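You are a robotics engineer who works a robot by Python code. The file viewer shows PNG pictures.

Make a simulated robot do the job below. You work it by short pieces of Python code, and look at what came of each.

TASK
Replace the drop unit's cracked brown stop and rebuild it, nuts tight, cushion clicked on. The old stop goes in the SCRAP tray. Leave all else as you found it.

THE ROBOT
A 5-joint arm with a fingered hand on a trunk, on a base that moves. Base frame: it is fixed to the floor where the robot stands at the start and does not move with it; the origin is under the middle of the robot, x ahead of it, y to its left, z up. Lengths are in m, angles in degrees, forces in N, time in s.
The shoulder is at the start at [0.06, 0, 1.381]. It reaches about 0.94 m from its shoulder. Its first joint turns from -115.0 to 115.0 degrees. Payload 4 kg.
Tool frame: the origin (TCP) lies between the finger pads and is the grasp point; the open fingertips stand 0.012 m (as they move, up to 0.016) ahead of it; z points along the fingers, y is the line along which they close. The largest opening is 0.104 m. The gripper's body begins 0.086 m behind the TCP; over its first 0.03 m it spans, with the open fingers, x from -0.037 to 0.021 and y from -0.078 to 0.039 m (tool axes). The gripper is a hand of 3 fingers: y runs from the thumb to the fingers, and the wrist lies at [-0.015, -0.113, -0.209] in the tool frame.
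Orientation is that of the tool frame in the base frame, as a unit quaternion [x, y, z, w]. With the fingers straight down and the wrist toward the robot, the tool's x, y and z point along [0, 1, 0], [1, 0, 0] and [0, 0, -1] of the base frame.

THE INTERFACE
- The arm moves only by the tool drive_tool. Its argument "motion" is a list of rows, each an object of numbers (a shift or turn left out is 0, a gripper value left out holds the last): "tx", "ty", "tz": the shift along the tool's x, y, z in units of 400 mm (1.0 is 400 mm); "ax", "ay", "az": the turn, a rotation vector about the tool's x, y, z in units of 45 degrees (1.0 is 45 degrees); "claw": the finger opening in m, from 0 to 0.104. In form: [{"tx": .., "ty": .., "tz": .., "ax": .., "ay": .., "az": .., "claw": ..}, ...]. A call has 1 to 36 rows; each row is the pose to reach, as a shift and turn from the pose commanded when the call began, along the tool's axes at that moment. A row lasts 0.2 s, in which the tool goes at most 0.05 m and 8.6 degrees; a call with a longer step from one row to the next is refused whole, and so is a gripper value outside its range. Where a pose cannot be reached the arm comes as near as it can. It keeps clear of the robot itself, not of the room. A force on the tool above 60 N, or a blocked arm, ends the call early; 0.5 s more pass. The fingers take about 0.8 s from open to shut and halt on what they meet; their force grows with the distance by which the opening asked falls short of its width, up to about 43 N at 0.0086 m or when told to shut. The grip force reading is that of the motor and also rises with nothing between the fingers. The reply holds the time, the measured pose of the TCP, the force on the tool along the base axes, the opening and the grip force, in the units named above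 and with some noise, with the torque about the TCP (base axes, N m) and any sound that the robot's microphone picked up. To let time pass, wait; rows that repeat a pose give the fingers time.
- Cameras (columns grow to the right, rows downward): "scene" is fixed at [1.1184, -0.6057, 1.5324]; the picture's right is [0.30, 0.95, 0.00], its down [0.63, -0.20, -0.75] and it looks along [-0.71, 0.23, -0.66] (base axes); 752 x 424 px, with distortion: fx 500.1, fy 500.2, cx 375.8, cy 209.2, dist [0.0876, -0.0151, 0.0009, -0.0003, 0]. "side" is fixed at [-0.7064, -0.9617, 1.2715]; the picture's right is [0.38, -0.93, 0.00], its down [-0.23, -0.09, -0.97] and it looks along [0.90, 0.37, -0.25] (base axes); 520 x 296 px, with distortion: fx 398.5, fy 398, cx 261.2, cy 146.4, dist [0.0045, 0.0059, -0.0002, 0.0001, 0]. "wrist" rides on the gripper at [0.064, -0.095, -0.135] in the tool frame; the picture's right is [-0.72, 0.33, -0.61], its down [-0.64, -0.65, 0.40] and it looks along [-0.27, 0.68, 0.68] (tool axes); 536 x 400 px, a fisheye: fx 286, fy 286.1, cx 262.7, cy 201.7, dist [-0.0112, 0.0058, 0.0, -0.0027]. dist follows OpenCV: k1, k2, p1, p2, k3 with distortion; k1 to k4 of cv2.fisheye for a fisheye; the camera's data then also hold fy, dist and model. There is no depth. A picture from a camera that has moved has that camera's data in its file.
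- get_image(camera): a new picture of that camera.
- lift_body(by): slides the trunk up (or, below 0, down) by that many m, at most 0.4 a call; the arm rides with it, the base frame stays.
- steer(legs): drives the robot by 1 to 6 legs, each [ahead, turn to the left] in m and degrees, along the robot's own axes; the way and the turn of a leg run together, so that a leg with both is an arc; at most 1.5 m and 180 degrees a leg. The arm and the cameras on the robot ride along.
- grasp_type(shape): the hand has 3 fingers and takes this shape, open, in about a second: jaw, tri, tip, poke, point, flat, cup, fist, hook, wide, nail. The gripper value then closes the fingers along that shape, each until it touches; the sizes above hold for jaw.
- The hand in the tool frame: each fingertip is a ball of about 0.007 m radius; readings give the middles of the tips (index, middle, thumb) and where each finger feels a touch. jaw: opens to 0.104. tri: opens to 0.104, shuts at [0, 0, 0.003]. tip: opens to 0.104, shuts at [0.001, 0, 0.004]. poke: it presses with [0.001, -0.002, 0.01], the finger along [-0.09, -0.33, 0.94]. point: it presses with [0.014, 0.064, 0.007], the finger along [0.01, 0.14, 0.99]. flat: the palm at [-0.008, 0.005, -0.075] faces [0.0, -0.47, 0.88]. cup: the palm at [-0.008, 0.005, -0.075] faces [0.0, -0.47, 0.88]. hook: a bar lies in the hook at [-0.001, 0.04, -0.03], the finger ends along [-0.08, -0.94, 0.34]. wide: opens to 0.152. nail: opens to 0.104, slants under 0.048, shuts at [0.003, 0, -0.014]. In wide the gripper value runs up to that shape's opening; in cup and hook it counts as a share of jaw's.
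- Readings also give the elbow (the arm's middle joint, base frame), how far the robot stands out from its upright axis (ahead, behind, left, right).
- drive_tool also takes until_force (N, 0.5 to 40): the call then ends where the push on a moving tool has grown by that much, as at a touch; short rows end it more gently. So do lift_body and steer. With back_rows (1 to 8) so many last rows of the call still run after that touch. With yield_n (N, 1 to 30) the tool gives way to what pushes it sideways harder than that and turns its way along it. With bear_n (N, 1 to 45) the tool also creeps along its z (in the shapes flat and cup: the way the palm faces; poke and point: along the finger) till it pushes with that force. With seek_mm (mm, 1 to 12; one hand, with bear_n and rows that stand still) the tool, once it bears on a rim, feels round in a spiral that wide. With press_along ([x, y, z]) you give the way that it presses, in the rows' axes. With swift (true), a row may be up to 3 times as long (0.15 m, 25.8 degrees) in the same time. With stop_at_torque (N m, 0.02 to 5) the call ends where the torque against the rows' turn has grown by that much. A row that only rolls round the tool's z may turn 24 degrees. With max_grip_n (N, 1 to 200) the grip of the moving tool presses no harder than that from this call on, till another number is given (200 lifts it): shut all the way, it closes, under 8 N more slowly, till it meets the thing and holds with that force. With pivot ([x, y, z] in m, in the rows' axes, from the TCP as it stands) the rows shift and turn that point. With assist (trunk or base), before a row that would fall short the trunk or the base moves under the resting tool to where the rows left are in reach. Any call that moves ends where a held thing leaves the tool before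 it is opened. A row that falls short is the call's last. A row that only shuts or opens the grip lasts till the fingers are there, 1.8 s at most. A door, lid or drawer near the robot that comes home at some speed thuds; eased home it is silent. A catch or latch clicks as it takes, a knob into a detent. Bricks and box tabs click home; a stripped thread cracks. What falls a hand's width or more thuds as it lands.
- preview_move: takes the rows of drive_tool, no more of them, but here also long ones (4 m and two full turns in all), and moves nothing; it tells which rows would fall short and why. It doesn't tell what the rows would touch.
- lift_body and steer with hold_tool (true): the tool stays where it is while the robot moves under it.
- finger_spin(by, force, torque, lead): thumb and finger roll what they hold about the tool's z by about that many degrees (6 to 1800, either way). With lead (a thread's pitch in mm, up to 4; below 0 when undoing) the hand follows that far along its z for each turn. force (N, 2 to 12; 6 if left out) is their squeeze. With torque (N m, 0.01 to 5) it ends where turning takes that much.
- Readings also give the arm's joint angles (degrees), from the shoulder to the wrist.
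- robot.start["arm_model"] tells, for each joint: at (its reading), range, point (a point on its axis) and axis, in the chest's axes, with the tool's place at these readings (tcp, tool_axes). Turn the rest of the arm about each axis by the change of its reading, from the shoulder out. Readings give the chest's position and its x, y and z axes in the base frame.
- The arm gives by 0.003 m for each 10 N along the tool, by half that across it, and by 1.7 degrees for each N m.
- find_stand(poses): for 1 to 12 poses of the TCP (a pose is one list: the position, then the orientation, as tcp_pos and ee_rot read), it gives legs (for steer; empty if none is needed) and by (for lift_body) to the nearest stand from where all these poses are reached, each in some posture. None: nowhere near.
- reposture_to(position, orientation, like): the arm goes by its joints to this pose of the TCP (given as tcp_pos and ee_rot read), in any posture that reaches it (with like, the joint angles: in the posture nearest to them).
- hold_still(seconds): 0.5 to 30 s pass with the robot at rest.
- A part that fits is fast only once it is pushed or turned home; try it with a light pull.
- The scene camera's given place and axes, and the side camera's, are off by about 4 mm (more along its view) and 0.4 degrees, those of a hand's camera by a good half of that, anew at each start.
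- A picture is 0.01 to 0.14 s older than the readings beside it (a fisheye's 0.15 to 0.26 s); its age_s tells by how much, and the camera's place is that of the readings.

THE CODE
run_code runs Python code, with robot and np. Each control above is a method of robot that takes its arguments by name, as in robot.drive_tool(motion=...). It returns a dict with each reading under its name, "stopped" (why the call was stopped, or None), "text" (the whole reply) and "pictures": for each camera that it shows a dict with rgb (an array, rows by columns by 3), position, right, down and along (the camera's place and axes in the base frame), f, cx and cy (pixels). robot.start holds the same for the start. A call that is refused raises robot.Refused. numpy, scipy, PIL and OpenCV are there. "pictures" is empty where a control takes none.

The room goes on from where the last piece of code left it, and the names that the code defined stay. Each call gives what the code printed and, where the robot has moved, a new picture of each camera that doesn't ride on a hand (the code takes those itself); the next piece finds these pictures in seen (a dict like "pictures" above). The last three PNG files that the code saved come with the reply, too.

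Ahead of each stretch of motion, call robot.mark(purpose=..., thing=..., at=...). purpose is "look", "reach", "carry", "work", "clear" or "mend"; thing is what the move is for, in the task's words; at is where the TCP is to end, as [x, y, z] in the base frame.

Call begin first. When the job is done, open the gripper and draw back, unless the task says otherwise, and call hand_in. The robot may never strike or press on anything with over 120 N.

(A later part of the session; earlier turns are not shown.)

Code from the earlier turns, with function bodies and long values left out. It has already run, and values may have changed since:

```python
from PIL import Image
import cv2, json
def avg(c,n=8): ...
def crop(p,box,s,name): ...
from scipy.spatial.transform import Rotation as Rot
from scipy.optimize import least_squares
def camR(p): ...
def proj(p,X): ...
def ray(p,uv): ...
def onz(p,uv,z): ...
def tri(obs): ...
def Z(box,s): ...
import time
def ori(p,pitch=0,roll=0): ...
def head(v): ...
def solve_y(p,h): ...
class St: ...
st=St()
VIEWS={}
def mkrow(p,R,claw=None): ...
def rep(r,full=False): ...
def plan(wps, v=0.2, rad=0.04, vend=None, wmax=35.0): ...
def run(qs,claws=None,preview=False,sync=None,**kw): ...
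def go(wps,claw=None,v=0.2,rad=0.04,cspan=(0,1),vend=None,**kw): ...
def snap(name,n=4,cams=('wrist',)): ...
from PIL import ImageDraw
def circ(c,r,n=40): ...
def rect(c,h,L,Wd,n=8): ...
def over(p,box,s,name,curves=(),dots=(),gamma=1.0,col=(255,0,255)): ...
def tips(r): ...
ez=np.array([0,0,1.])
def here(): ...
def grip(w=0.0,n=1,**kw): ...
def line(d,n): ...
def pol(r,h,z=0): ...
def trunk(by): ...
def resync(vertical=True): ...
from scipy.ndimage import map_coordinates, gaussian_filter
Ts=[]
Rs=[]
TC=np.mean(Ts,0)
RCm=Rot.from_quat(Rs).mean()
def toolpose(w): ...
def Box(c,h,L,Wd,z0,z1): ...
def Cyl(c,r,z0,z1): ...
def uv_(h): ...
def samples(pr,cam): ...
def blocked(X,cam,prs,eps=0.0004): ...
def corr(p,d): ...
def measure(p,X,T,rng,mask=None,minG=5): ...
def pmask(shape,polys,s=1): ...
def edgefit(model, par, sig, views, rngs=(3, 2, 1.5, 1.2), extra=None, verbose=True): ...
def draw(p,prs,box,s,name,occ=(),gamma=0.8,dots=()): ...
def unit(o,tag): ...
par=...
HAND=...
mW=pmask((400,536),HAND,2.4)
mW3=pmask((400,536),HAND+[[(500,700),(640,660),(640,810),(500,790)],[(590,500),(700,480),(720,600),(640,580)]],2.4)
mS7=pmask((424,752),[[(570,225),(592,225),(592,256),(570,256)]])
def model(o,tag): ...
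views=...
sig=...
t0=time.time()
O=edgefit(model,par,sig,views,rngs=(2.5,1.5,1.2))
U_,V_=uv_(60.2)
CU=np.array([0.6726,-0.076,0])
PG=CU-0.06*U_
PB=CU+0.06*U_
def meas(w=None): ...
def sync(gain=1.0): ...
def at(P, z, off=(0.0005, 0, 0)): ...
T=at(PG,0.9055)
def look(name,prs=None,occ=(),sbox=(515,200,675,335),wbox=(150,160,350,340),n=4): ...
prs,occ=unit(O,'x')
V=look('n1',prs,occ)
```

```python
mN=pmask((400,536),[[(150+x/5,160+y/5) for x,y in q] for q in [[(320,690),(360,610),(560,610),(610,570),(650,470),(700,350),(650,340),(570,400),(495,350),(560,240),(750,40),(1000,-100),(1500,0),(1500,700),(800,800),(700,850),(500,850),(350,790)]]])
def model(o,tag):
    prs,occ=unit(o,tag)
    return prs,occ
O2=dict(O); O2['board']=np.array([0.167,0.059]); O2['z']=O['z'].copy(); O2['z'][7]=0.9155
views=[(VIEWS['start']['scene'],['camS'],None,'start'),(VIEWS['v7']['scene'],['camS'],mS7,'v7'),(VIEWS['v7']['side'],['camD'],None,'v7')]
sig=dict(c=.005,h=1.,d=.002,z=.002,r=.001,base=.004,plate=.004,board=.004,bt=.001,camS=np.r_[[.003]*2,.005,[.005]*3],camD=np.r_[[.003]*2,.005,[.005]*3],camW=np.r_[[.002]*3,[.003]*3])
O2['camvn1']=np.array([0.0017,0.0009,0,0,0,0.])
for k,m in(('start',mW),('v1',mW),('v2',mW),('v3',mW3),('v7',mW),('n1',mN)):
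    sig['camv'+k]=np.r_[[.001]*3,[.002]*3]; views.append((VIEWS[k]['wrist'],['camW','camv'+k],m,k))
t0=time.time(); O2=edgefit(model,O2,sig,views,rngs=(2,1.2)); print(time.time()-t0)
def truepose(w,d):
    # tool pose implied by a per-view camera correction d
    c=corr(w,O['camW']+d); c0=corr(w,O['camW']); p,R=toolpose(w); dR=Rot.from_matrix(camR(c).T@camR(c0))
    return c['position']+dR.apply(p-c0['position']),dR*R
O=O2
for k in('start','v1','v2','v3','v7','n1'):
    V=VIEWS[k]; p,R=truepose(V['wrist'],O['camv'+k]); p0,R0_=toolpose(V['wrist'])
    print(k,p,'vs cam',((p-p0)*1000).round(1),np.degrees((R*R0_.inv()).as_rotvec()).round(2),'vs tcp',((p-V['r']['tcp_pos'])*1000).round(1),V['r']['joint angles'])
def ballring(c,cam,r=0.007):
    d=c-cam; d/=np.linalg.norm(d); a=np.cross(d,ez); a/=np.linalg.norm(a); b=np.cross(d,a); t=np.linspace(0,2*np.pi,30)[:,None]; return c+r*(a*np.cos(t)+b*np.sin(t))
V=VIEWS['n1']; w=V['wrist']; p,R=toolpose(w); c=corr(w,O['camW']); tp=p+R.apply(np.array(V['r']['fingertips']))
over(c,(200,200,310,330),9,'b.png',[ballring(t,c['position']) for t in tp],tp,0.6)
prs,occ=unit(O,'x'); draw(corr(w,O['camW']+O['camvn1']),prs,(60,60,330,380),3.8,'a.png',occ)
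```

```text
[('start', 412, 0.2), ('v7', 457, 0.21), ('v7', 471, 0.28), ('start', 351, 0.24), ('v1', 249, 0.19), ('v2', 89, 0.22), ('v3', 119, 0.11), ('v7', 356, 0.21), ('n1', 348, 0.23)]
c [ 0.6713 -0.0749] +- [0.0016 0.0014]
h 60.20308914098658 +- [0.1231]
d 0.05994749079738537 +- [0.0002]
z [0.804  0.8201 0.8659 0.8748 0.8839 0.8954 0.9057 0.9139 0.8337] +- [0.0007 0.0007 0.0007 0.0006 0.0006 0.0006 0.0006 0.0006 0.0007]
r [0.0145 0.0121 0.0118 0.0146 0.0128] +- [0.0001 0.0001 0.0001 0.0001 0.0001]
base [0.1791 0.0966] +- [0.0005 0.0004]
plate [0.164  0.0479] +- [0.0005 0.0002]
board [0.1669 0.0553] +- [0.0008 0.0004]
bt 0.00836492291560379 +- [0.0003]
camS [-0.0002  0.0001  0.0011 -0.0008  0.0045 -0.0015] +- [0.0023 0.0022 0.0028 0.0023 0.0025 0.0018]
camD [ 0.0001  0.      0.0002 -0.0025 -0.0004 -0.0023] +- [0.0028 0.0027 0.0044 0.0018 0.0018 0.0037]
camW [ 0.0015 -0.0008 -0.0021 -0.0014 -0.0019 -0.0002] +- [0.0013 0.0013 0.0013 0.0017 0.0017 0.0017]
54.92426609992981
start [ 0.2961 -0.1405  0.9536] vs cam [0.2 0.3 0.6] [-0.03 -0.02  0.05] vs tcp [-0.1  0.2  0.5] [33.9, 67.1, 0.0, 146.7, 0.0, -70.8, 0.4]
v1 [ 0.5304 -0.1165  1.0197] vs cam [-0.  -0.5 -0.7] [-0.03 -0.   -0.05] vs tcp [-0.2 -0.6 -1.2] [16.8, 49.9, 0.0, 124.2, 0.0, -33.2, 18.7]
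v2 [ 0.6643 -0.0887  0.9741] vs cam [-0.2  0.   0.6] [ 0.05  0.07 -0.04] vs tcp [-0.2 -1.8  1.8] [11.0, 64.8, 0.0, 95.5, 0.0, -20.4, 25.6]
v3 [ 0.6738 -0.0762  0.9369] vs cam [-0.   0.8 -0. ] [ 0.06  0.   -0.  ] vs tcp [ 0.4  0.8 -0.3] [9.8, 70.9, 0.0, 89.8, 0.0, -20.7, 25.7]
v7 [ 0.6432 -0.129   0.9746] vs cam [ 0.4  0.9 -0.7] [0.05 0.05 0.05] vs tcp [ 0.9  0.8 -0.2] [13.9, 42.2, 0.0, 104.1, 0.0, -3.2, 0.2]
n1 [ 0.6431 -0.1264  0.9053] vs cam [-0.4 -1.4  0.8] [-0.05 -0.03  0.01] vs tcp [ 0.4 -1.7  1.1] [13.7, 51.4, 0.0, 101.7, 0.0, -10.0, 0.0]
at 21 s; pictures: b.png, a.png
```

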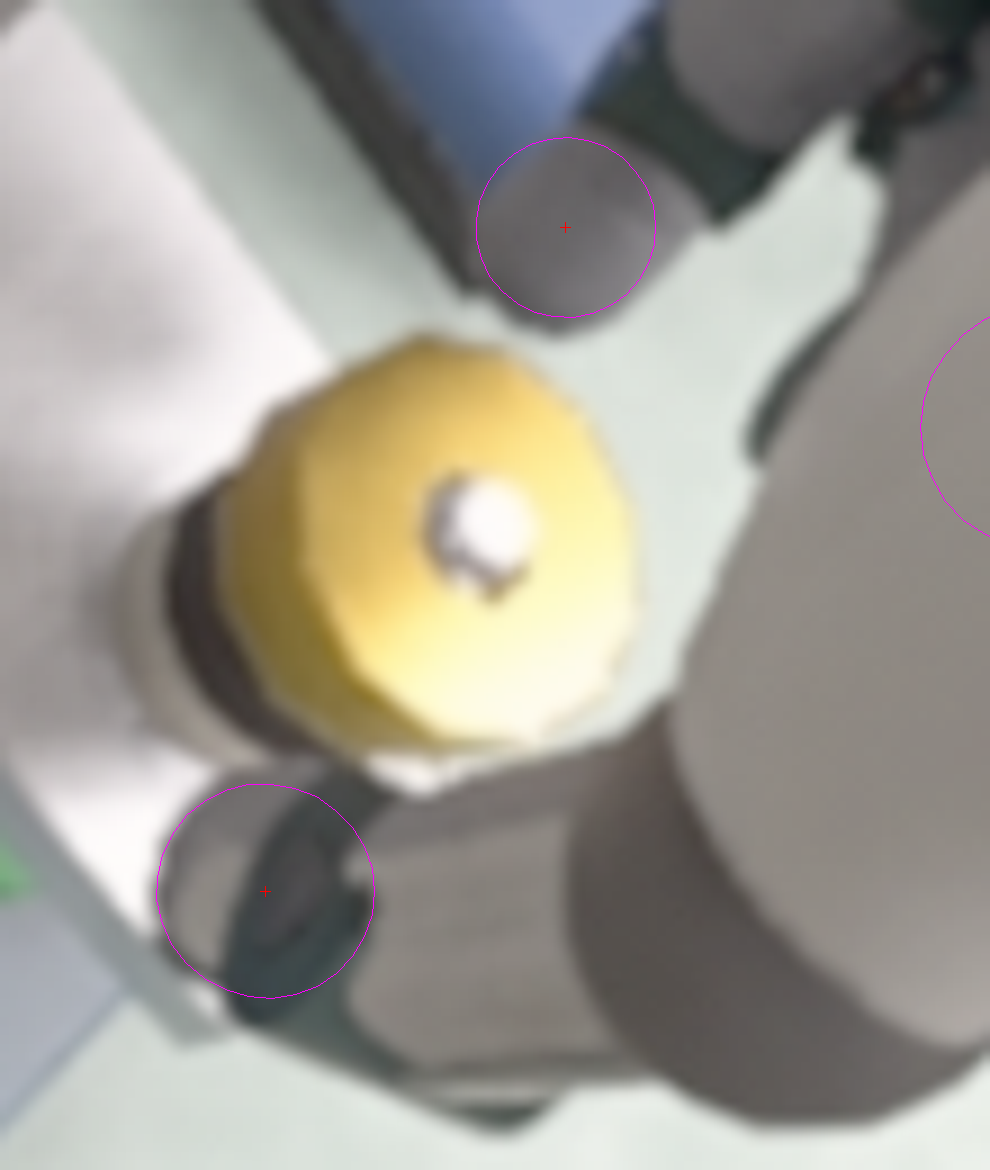

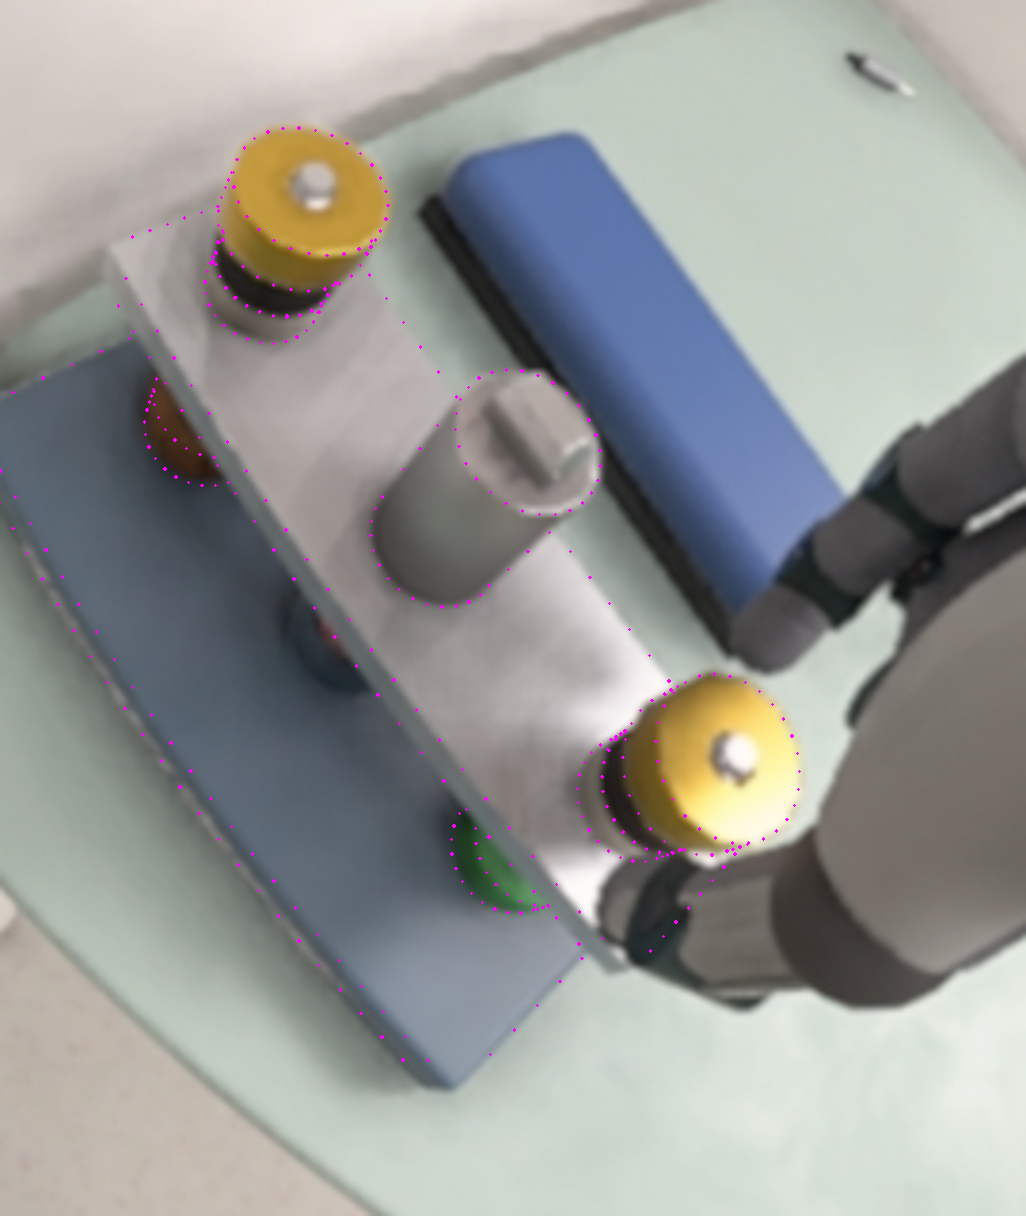

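```python
CU=np.r_[O['c'],0]; PG=CU-0.06*U_; PB=CU+0.06*U_
st.p=np.array([0.6431,-0.1264,0.9053]); st.R=ori(st.p)
T=at(PG,0.9053,(0.0004,-0.0006,0)); print(T)
run([np.r_[(st.p+T)/2,0,0],np.r_[T,0,0]],[0.041,0.036],max_grip_n=10)
robot.mark(purpose='work',thing='nut',at=(T+ez*0.012).tolist())
r=robot.finger_spin(by=-360,force=10,lead=-1.5); rep(r,True)
V=look('n2',prs,occ)
```

```text
[ 0.642  -0.1275  0.9053]
t 22.1 tcp [ 0.6411 -0.1262  0.9049] d(mm) [-0.9  1.3 -0.4] dR [-0.1  0.1  0.2] F [-0.2, 0.7, -0.4] T [-0.02, -0.01, 0.0] w 0.035 g 0.1 stop None
    fingertips: [[0.0004, 0.0236, 0.0037], [-0.009, -0.0036, -0.0473], [-0.0002, -0.0256, 0.0024]]
    joints allow a turn about the tool's z of: [0.0, 0.0]
t 24.9 tcp [ 0.6416 -0.1263  0.9049] d(mm) [-0.4  1.2 -0.4] dR [-0.2  0.   0.2] F [1.9, -0.7, 0.4] T [-0.02, -0.04, 0.02] w 0.0224 g 10.0 stop the wrist has no room to roll
    t: 24.9
    tcp_pos: [0.6416, -0.1263, 0.9049]
    ee_rot: [0.786, 0.618, -0.001, 0.001]
    wrist_force: [1.9, -0.7, 0.4]
    mean force: [1.15, -0.19, -0.05]
    torque: [-0.02, -0.04, 0.02]
    gripper_width: 0.0224
    grasp_force: 10.0
    shape: tip
    fingertips: [[-0.0001, 0.0198, 0.0043], [-0.0097, -0.0027, -0.0589], [0.0, -0.0176, 0.0032]]
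    touch: [[0.0004, 0.0153, 0.0042], -, [0.0017, -0.0132, 0.0032]]
    joint angles: [13.8, 51.4, 0.0, 101.9, 0.0, -10.2, -0.1]
    elbow: [0.3414, -0.0707, 1.4154]
    trunk travel left (down, up): [-0.745, 0.245]
    robot x, y, heading: [0.0004, 0.0051, 0.1]
    stands out: [0.687, 0.286, 0.326, 0.326]
    chest position: [0.0002, -0.0003, 1.2324]
    chest axes: [[1.0, 0.0, -0.0002], [0.0, 1.0, 0.0], [0.0002, 0.0, 1.0]]
    fingers rolled: 0.0
    strokes: 0
    stopped: the wrist has no room to roll
cam-derived tcp [ 0.6415 -0.1273  0.9053]
at 25 s; pictures: scene, side, a.png, b.png
```

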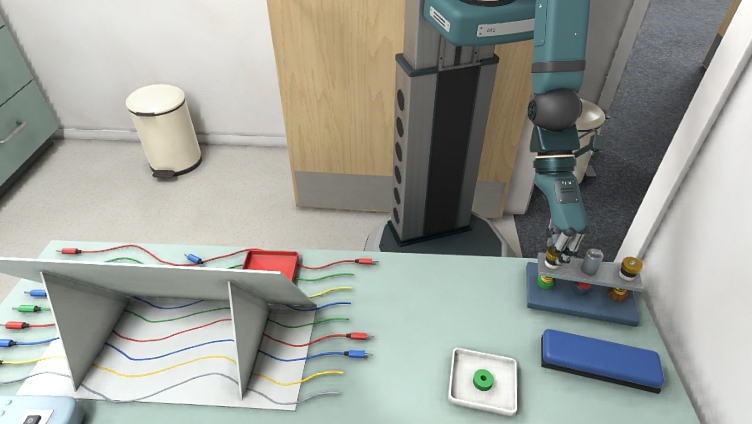

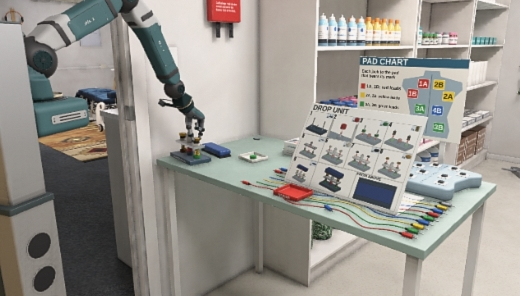

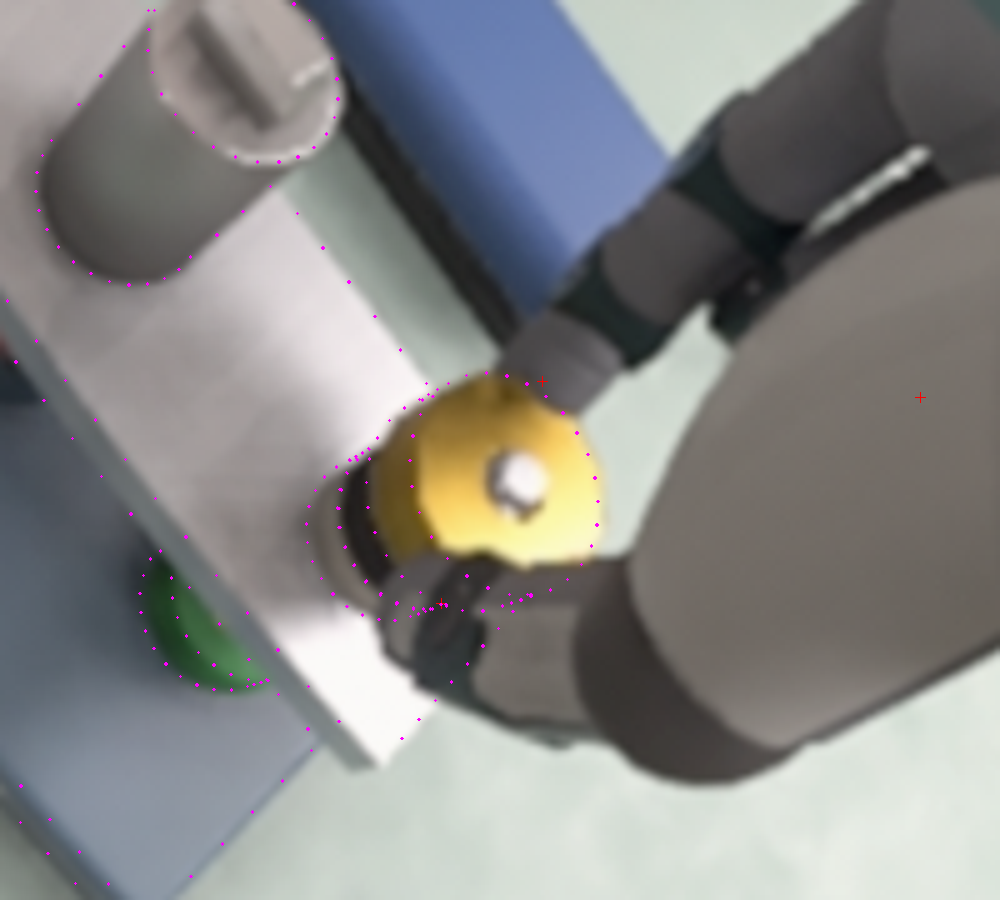

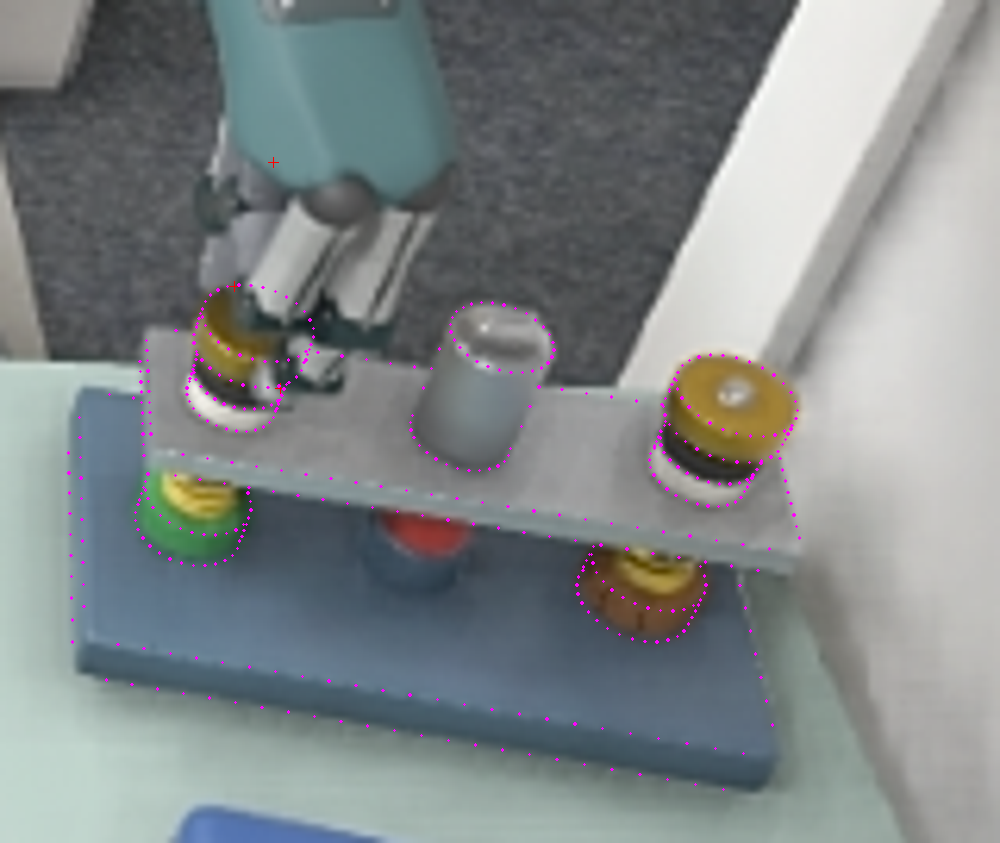

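```python
st.claw=0.0
try:
    r=robot.finger_spin(by=-60,force=10); rep(r,True)
except robot.Refused as e: print('refused',e)
V=look('n3',prs,occ)
```

```text
t 31.8 tcp [ 0.6412 -0.1265  0.9047] d(mm) [-0.8  1.  -0.6] dR [-0.1  0.1  0.2] F [0.2, 0.5, 0.2] T [-0.01, 0.0, 0.0] w 0.0302 g 0.0 stop None
    t: 31.8
    tcp_pos: [0.6412, -0.1265, 0.9047]
    ee_rot: [0.786, 0.618, -0.001, 0.0]
    wrist_force: [0.2, 0.5, 0.2]
    torque: [-0.01, 0.0, 0.0]
    gripper_width: 0.0302
    grasp_force: 0.0
    shape: tip
    fingertips: [[0.0011, 0.0241, 0.005], [-0.0074, -0.0024, -0.0514], [-0.001, -0.0236, 0.0032]]
    joint angles: [13.8, 51.4, 0.0, 101.9, 0.0, -10.2, -0.1]
    elbow: [0.3373, -0.0692, 1.4137]
    trunk travel left (down, up): [-0.745, 0.245]
    robot x, y, heading: [0.0004, 0.0051, 0.1]
    stands out: [0.69, 0.286, 0.326, 0.326]
    chest position: [0.0001, -0.0003, 1.2324]
    chest axes: [[1.0, -0.0002, -0.0001], [0.0002, 1.0, 0.0], [0.0001, 0.0, 1.0]]
    fingers rolled: -60.0
    strokes: 3
cam-derived tcp [ 0.6411 -0.1275  0.9052]
at 32 s; pictures: scene, side, a.png, b.png
```

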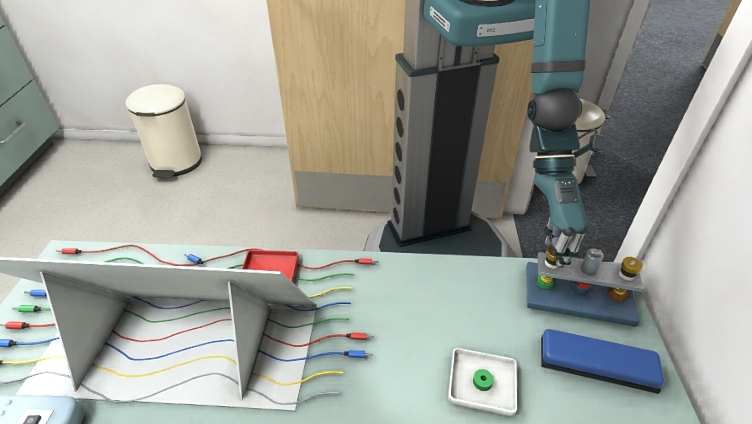

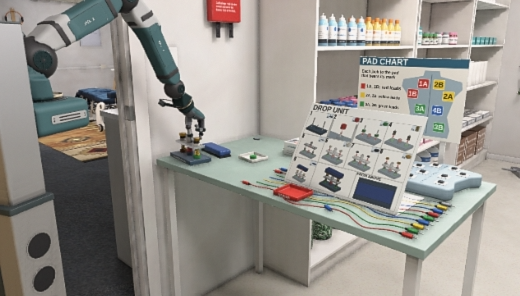

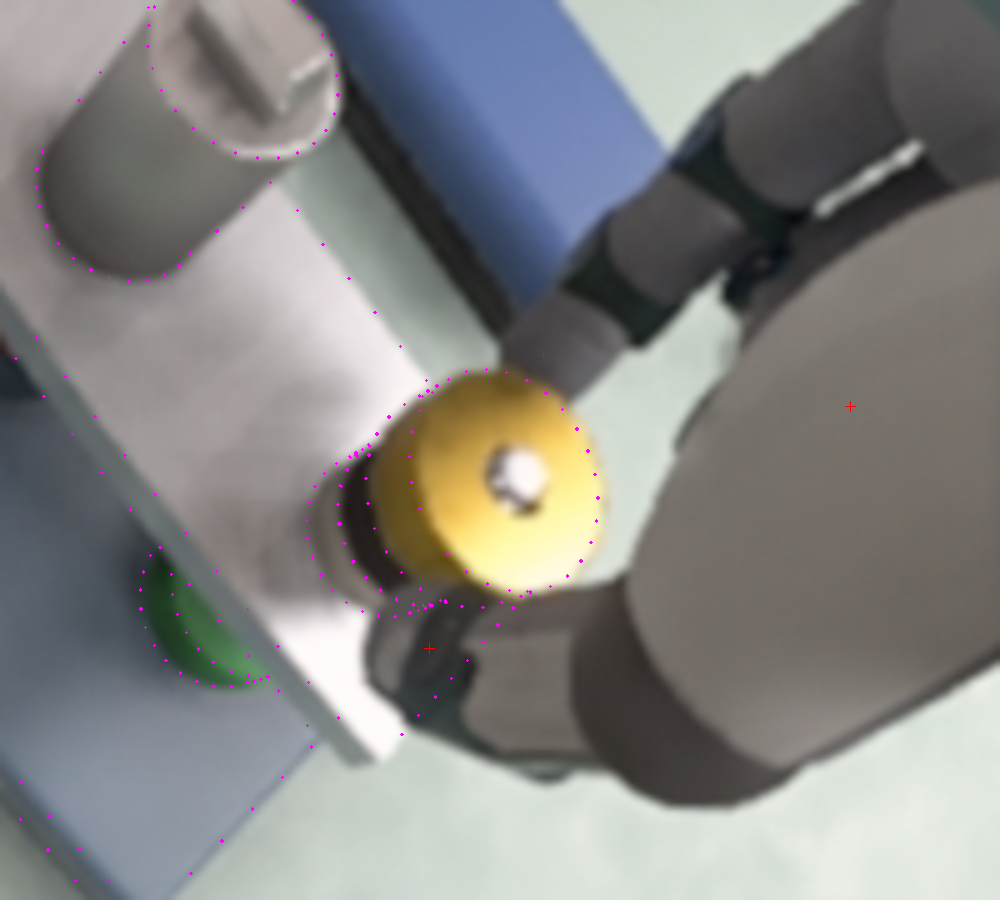

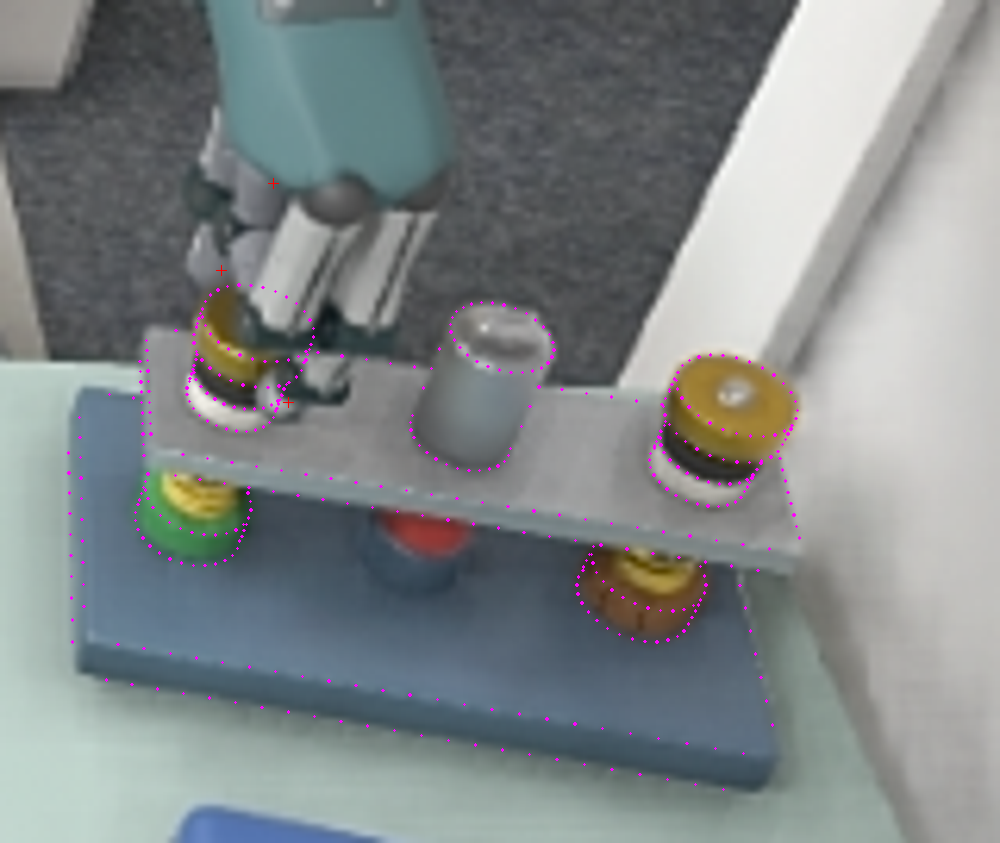

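```python
def topview(w,P,z,half=0.02,n=500,d=None):
    c=corr(w,O['camW']+(0 if d is None else d)); g=np.linspace(-half,half,n); Xg,Yg=np.meshgrid(g,g)
    X=np.c_[P[0]-Yg.ravel(),P[1]-Xg.ravel(),np.full(n*n,z)]; U=proj(c,X).reshape(n,n,2).astype(np.float32)
    return cv2.remap(w['rgb'],U[...,0],U[...,1],cv2.INTER_CUBIC)
def sharp(a,s=8,k=1.5): a=a.astype(np.float32); return np.clip(a+k*(a-cv2.GaussianBlur(a,(0,0),s)),0,255).astype(np.uint8)
VIEWS['n3']['wrist']=avg('wrist',12)
Image.fromarray(np.hstack([sharp(topview(VIEWS[k]['wrist'],PG,0.906)) for k in('n1','n2','n3')])).save('a.png')
```

```text
at 32 s; pictures: a.png
```

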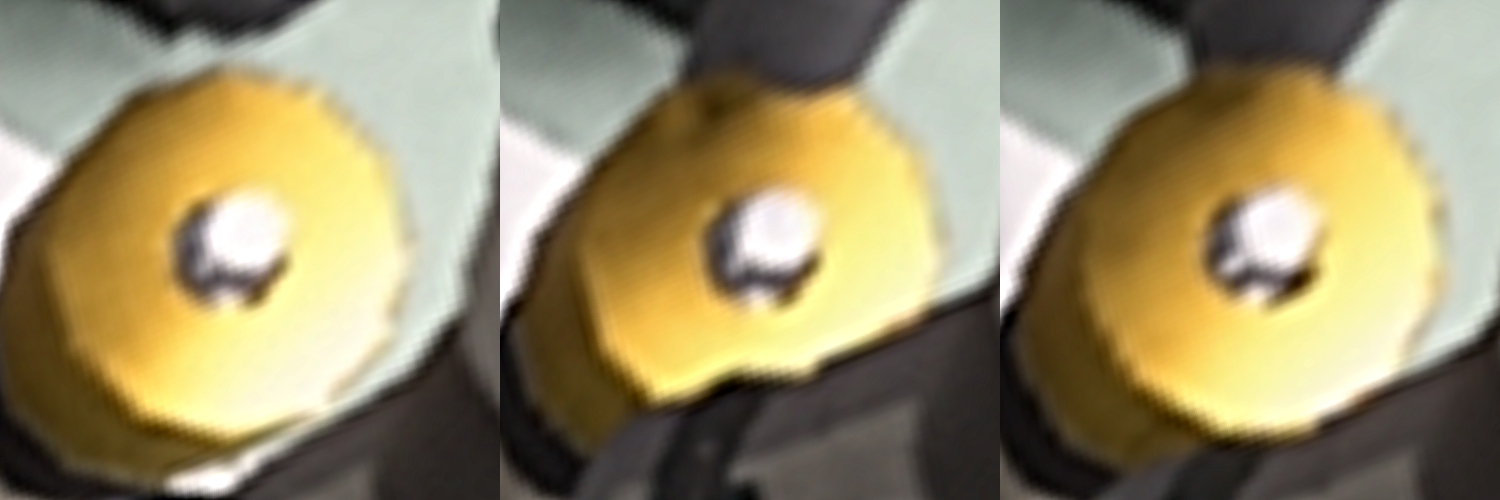

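```python
def spin(by,force=8,**kw):
    r=robot.finger_spin(by=by,force=force,**kw); rep(r); st.claw=r['gripper_width']; return r
r=spin(-360,8)
V=look('n4',prs,occ,n=8)
Image.fromarray(np.hstack([sharp(topview(VIEWS[k]['wrist'],PG,0.906)) for k in('n3','n4')])).save('c.png')
```

```text
t 56.6 tcp [ 0.6412 -0.1264  0.9047] d(mm) [-0.8  1.1 -0.6] dR [-0.1  0.1  0.2] F [-0.2, 0.2, -0.4] T [0.03, -0.01, 0.02] w 0.0342 g 0.0 stop None
    mean force: [1.37, -0.92, 0.23]
    fingertips: [[0.0009, 0.025, 0.0043], [-0.0074, -0.0024, -0.0514], [0.0003, -0.0231, 0.0026]]
    fingers rolled: -359.0
    strokes: 11
cam-derived tcp [ 0.6411 -0.1274  0.9052]
at 57 s; pictures: scene, side, a.png, b.png, c.png
```

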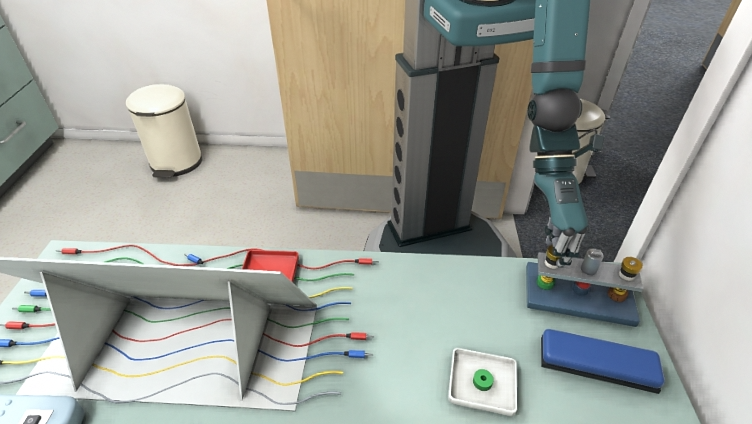

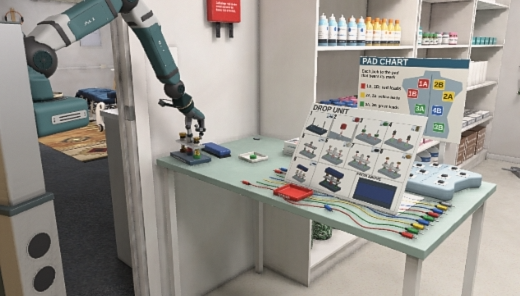

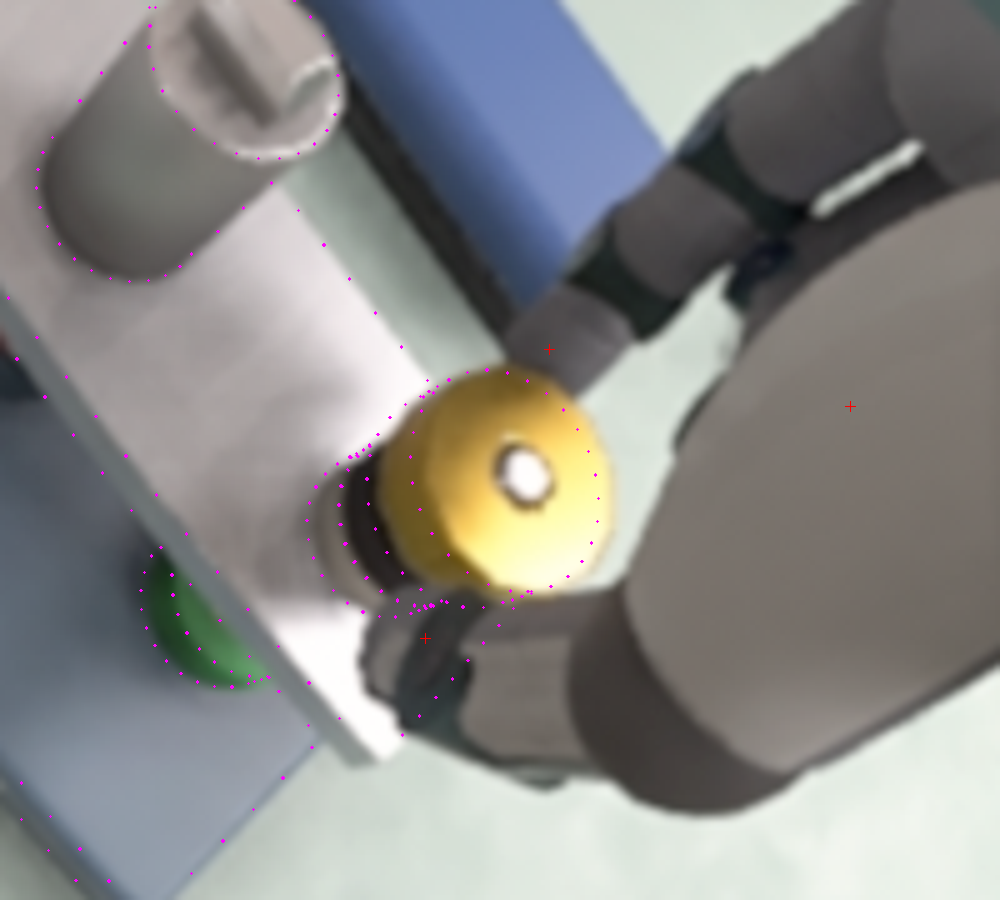

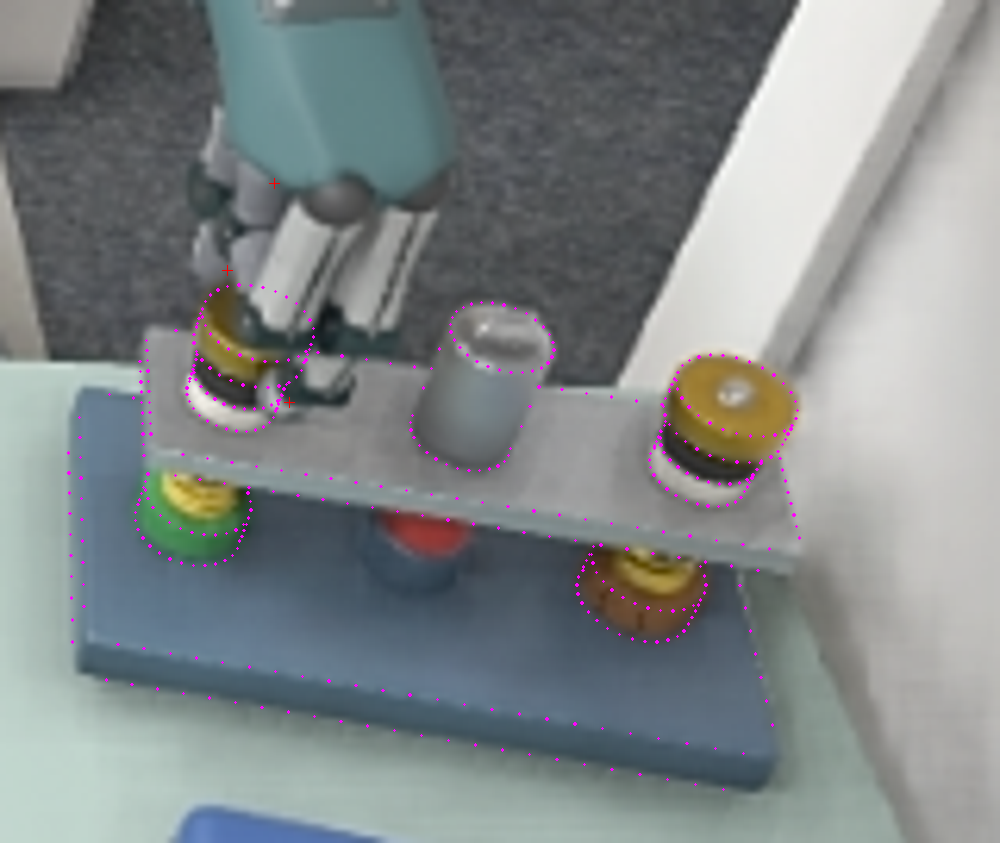

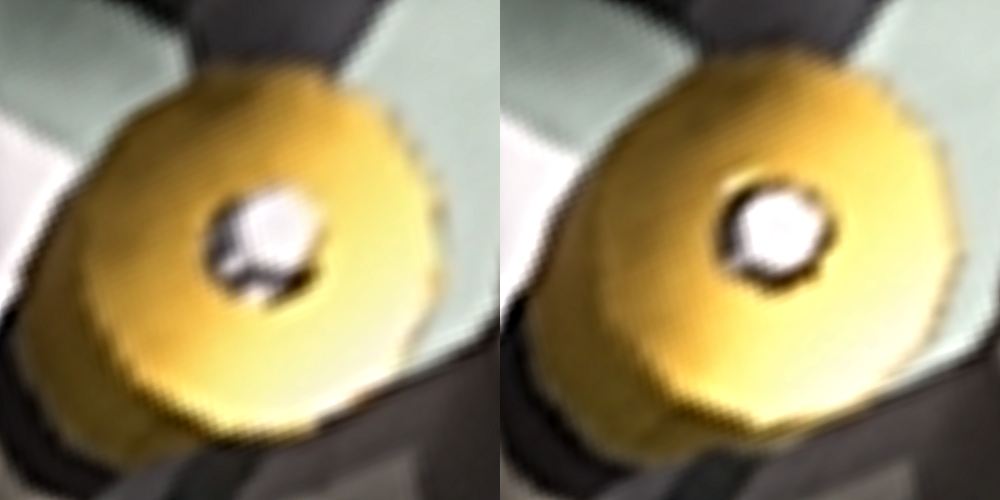

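```python
def handmask(V):
    w=V['wrist']; p,R=toolpose(w); c=corr(w,O['camW']); U=proj(c,p+R.apply(np.array(V['r']['fingertips']))); m=np.zeros((400,536),np.uint8); I=lambda a:tuple(int(round(x)) for x in a)
    cv2.line(m,I(U[0]),I(U[0]+[22,-22]),1,28); cv2.line(m,I(U[0]+[22,-22]),(340,168),1,40)
    cv2.line(m,I(U[2]),I(U[2]+[10,0]),1,33); cv2.line(m,I(U[2]+[14,2]),(290,297),1,42)
    if V['r']['shape'] in('jaw','tri'): cv2.line(m,I(U[1]),I(U[1]+[30,-25]),1,32)
    cv2.fillPoly(m,[np.array([(262,272),(274,262),(281,238),(296,214),(330,140),(360,132),(536,180),(536,400),(437,400),(434,360),(372,290),(305,330),(275,328),(258,305)],np.int32)],1)
    return m
Zl=dict(zip(['t','b','p0','p1','w','k','n','stem','s'],O['z'])); RN,RK,RW,RS,RST=O['r']
STATE=dict(plate=True,nG=True,nB=True,kG=True,kB=True,wG=True,wB=True,spB=True,sB=True)
ZP=0.9085; RP=0.0037
def static(skip=()):
    s={k:(v and k not in skip) for k,v in STATE.items()}
    prs=[Box(CU,60.2,*O['base'],Zl['t'],Zl['b']),Cyl(PG,RS,Zl['b'],Zl['s'])]; occ=[Cyl(CU,0.014,Zl['b'],0.852),Cyl(PG,0.0095,Zl['s'],Zl['p0']),Cyl(PG,RP,Zl['b'],ZP),Cyl(PB,RP,Zl['b'],ZP)]
    if s['plate']: prs+=[Box(CU,60.2,*O['plate'],Zl['p0'],Zl['p1']),Cyl(CU,RST,Zl['p1'],Zl['stem'])]
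    if s['sB']: prs+=[Cyl(PB,RS,Zl['b'],Zl['s'])]
    if s['spB']: occ+=[Cyl(PB,0.0095,Zl['s'],Zl['p0'])]
    for k,Pq in(('G',PG),('B',PB)):
        if s['n'+k]: prs+=[Cyl(Pq,RN,Zl['k'],Zl['n'])]
        if s['k'+k]: prs+=[Cyl(Pq,RK,Zl['w'],Zl['k'])]
        if s['w'+k]: prs+=[Cyl(Pq,RW,Zl['p1'],Zl['w'])]
    return prs,occ
def fitv(name,extra=None,par={},sig={},skip=(),rngs=(3,1.5,1.2),scene=False,show=True,box=(110,110,350,350),smask=None):
    V=VIEWS[name]; p0,o0=static(skip)
    def mod(o,tag): return p0+(extra(o) if extra else []),o0
    pa=dict(par); pa.update(camW=O['camW'],camS=O['camS'],camv=np.zeros(6)); sg=dict(sig); sg['camv']=np.r_[[.001]*3,[.0015]*3]
    vs=[(V['wrist'],['camW','camv'],handmask(V),'w')]
    if scene: vs.append((V['scene'],['camS'],smask,'s'))
    o=edgefit(mod,pa,sg,vs,rngs=rngs); p,R=truepose(V['wrist'],o['camv']); V['true']=(p,R); V['fit']=o
    print('true tcp',p,'true-cmd',((p-V['cmd'][0])*1000).round(1),'tilt',np.degrees((R*ori(p,*st.pr).inv()).as_rotvec()).round(2))
    for k,Pq in(('G',PG),('B',PB)):
        d=R.inv().apply(np.r_[Pq[:2],p[2]]-p)
        if np.hypot(*d[:2])<0.03: print('post',k,'in tool (mm)',(d[:2]*1000).round(2))
    if show:
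        a,b=mod(o,''); draw(corr(V['wrist'],O['camW']+o['camv']),a,box,1000/(box[2]-box[0]),'a.png',b,dots=p+R.apply(np.array(V['r']['fingertips'])))
    return o
TN=Zl['n']-Zl['k']
def nutfit(name,side,z):
    Pq=PG if side=='G' else PB
    return fitv(name,lambda o:[Cyl(Pq,RN,o['zn']-TN,o['zn'])],dict(zn=z),dict(zn=.002),skip=('n'+side,))
o=nutfit('n3','G',0.906); o=nutfit('n4','G',0.908)
Image.fromarray((VIEWS['n4']['wrist']['rgb']*(1-0.4*handmask(VIEWS['n4'])[...,None]*np.array([0,1,1]))).astype(np.uint8)).resize((1072,800)).save('c.png')
run(line([0,0,0.003],1))
r=spin(-390,7)
V=look('n5',n=6); o=nutfit('n5','G',0.9102)
```

```text
[('w', 337, 0.2)]
zn 0.9064350837830595 +- [0.0003]
true tcp [ 0.641  -0.1271  0.9052] true-cmd [-1.   0.3 -0.1] tilt [-0.19  0.13  0.03]
post G in tool (mm) [0.3  0.46]
[('w', 333, 0.2)]
zn 0.9077080406198923 +- [0.0003]
true tcp [ 0.6411 -0.1269  0.9051] true-cmd [-0.9  0.5 -0.2] tilt [-0.18  0.14  0.01]
post G in tool (mm) [0.09 0.41]
t 57.2 tcp [ 0.6409 -0.1273  0.9076] d(mm) [-1.1  0.2 -0.7] dR [-0.1  0.1  0.2] F [-0.2, 0.4, -0.4] T [-0.01, -0.03, 0.0] w 0.0316 g 0.1 stop None
    fingertips: [[-0.0006, 0.0238, 0.0047], [-0.0099, -0.004, -0.0473], [0.0001, -0.024, 0.0029]]
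    joints allow a turn about the tool's z of: [0.0, 0.0]
t 83.6 tcp [ 0.6411 -0.1276  0.9076] d(mm) [-0.9 -0.1 -0.7] dR [-0.1  0.1  0.2] F [0.2, 0.5, 0.3] T [0.02, 0.02, -0.02] w 0.0303 g 0.0 stop None
    mean force: [0.5, -0.23, 0.18]
    fingertips: [[0.0005, 0.0259, 0.0053], [-0.009, -0.0051, -0.05], [-0.0003, -0.0235, 0.0032]]
    fingers rolled: -388.0
    strokes: 12
cam-derived tcp [ 0.641  -0.1272  0.9091]
[('w', 344, 0.23)]
zn 0.9093486978467208 +- [0.0003]
true tcp [ 0.6411 -0.1272  0.9082] true-cmd [-0.9  0.3 -0.1] tilt [-0.13  0.07  0.06]
post G in tool (mm) [0.32 0.34]
at 84 s; pictures: scene, side, c.png, b.png, a.png
```

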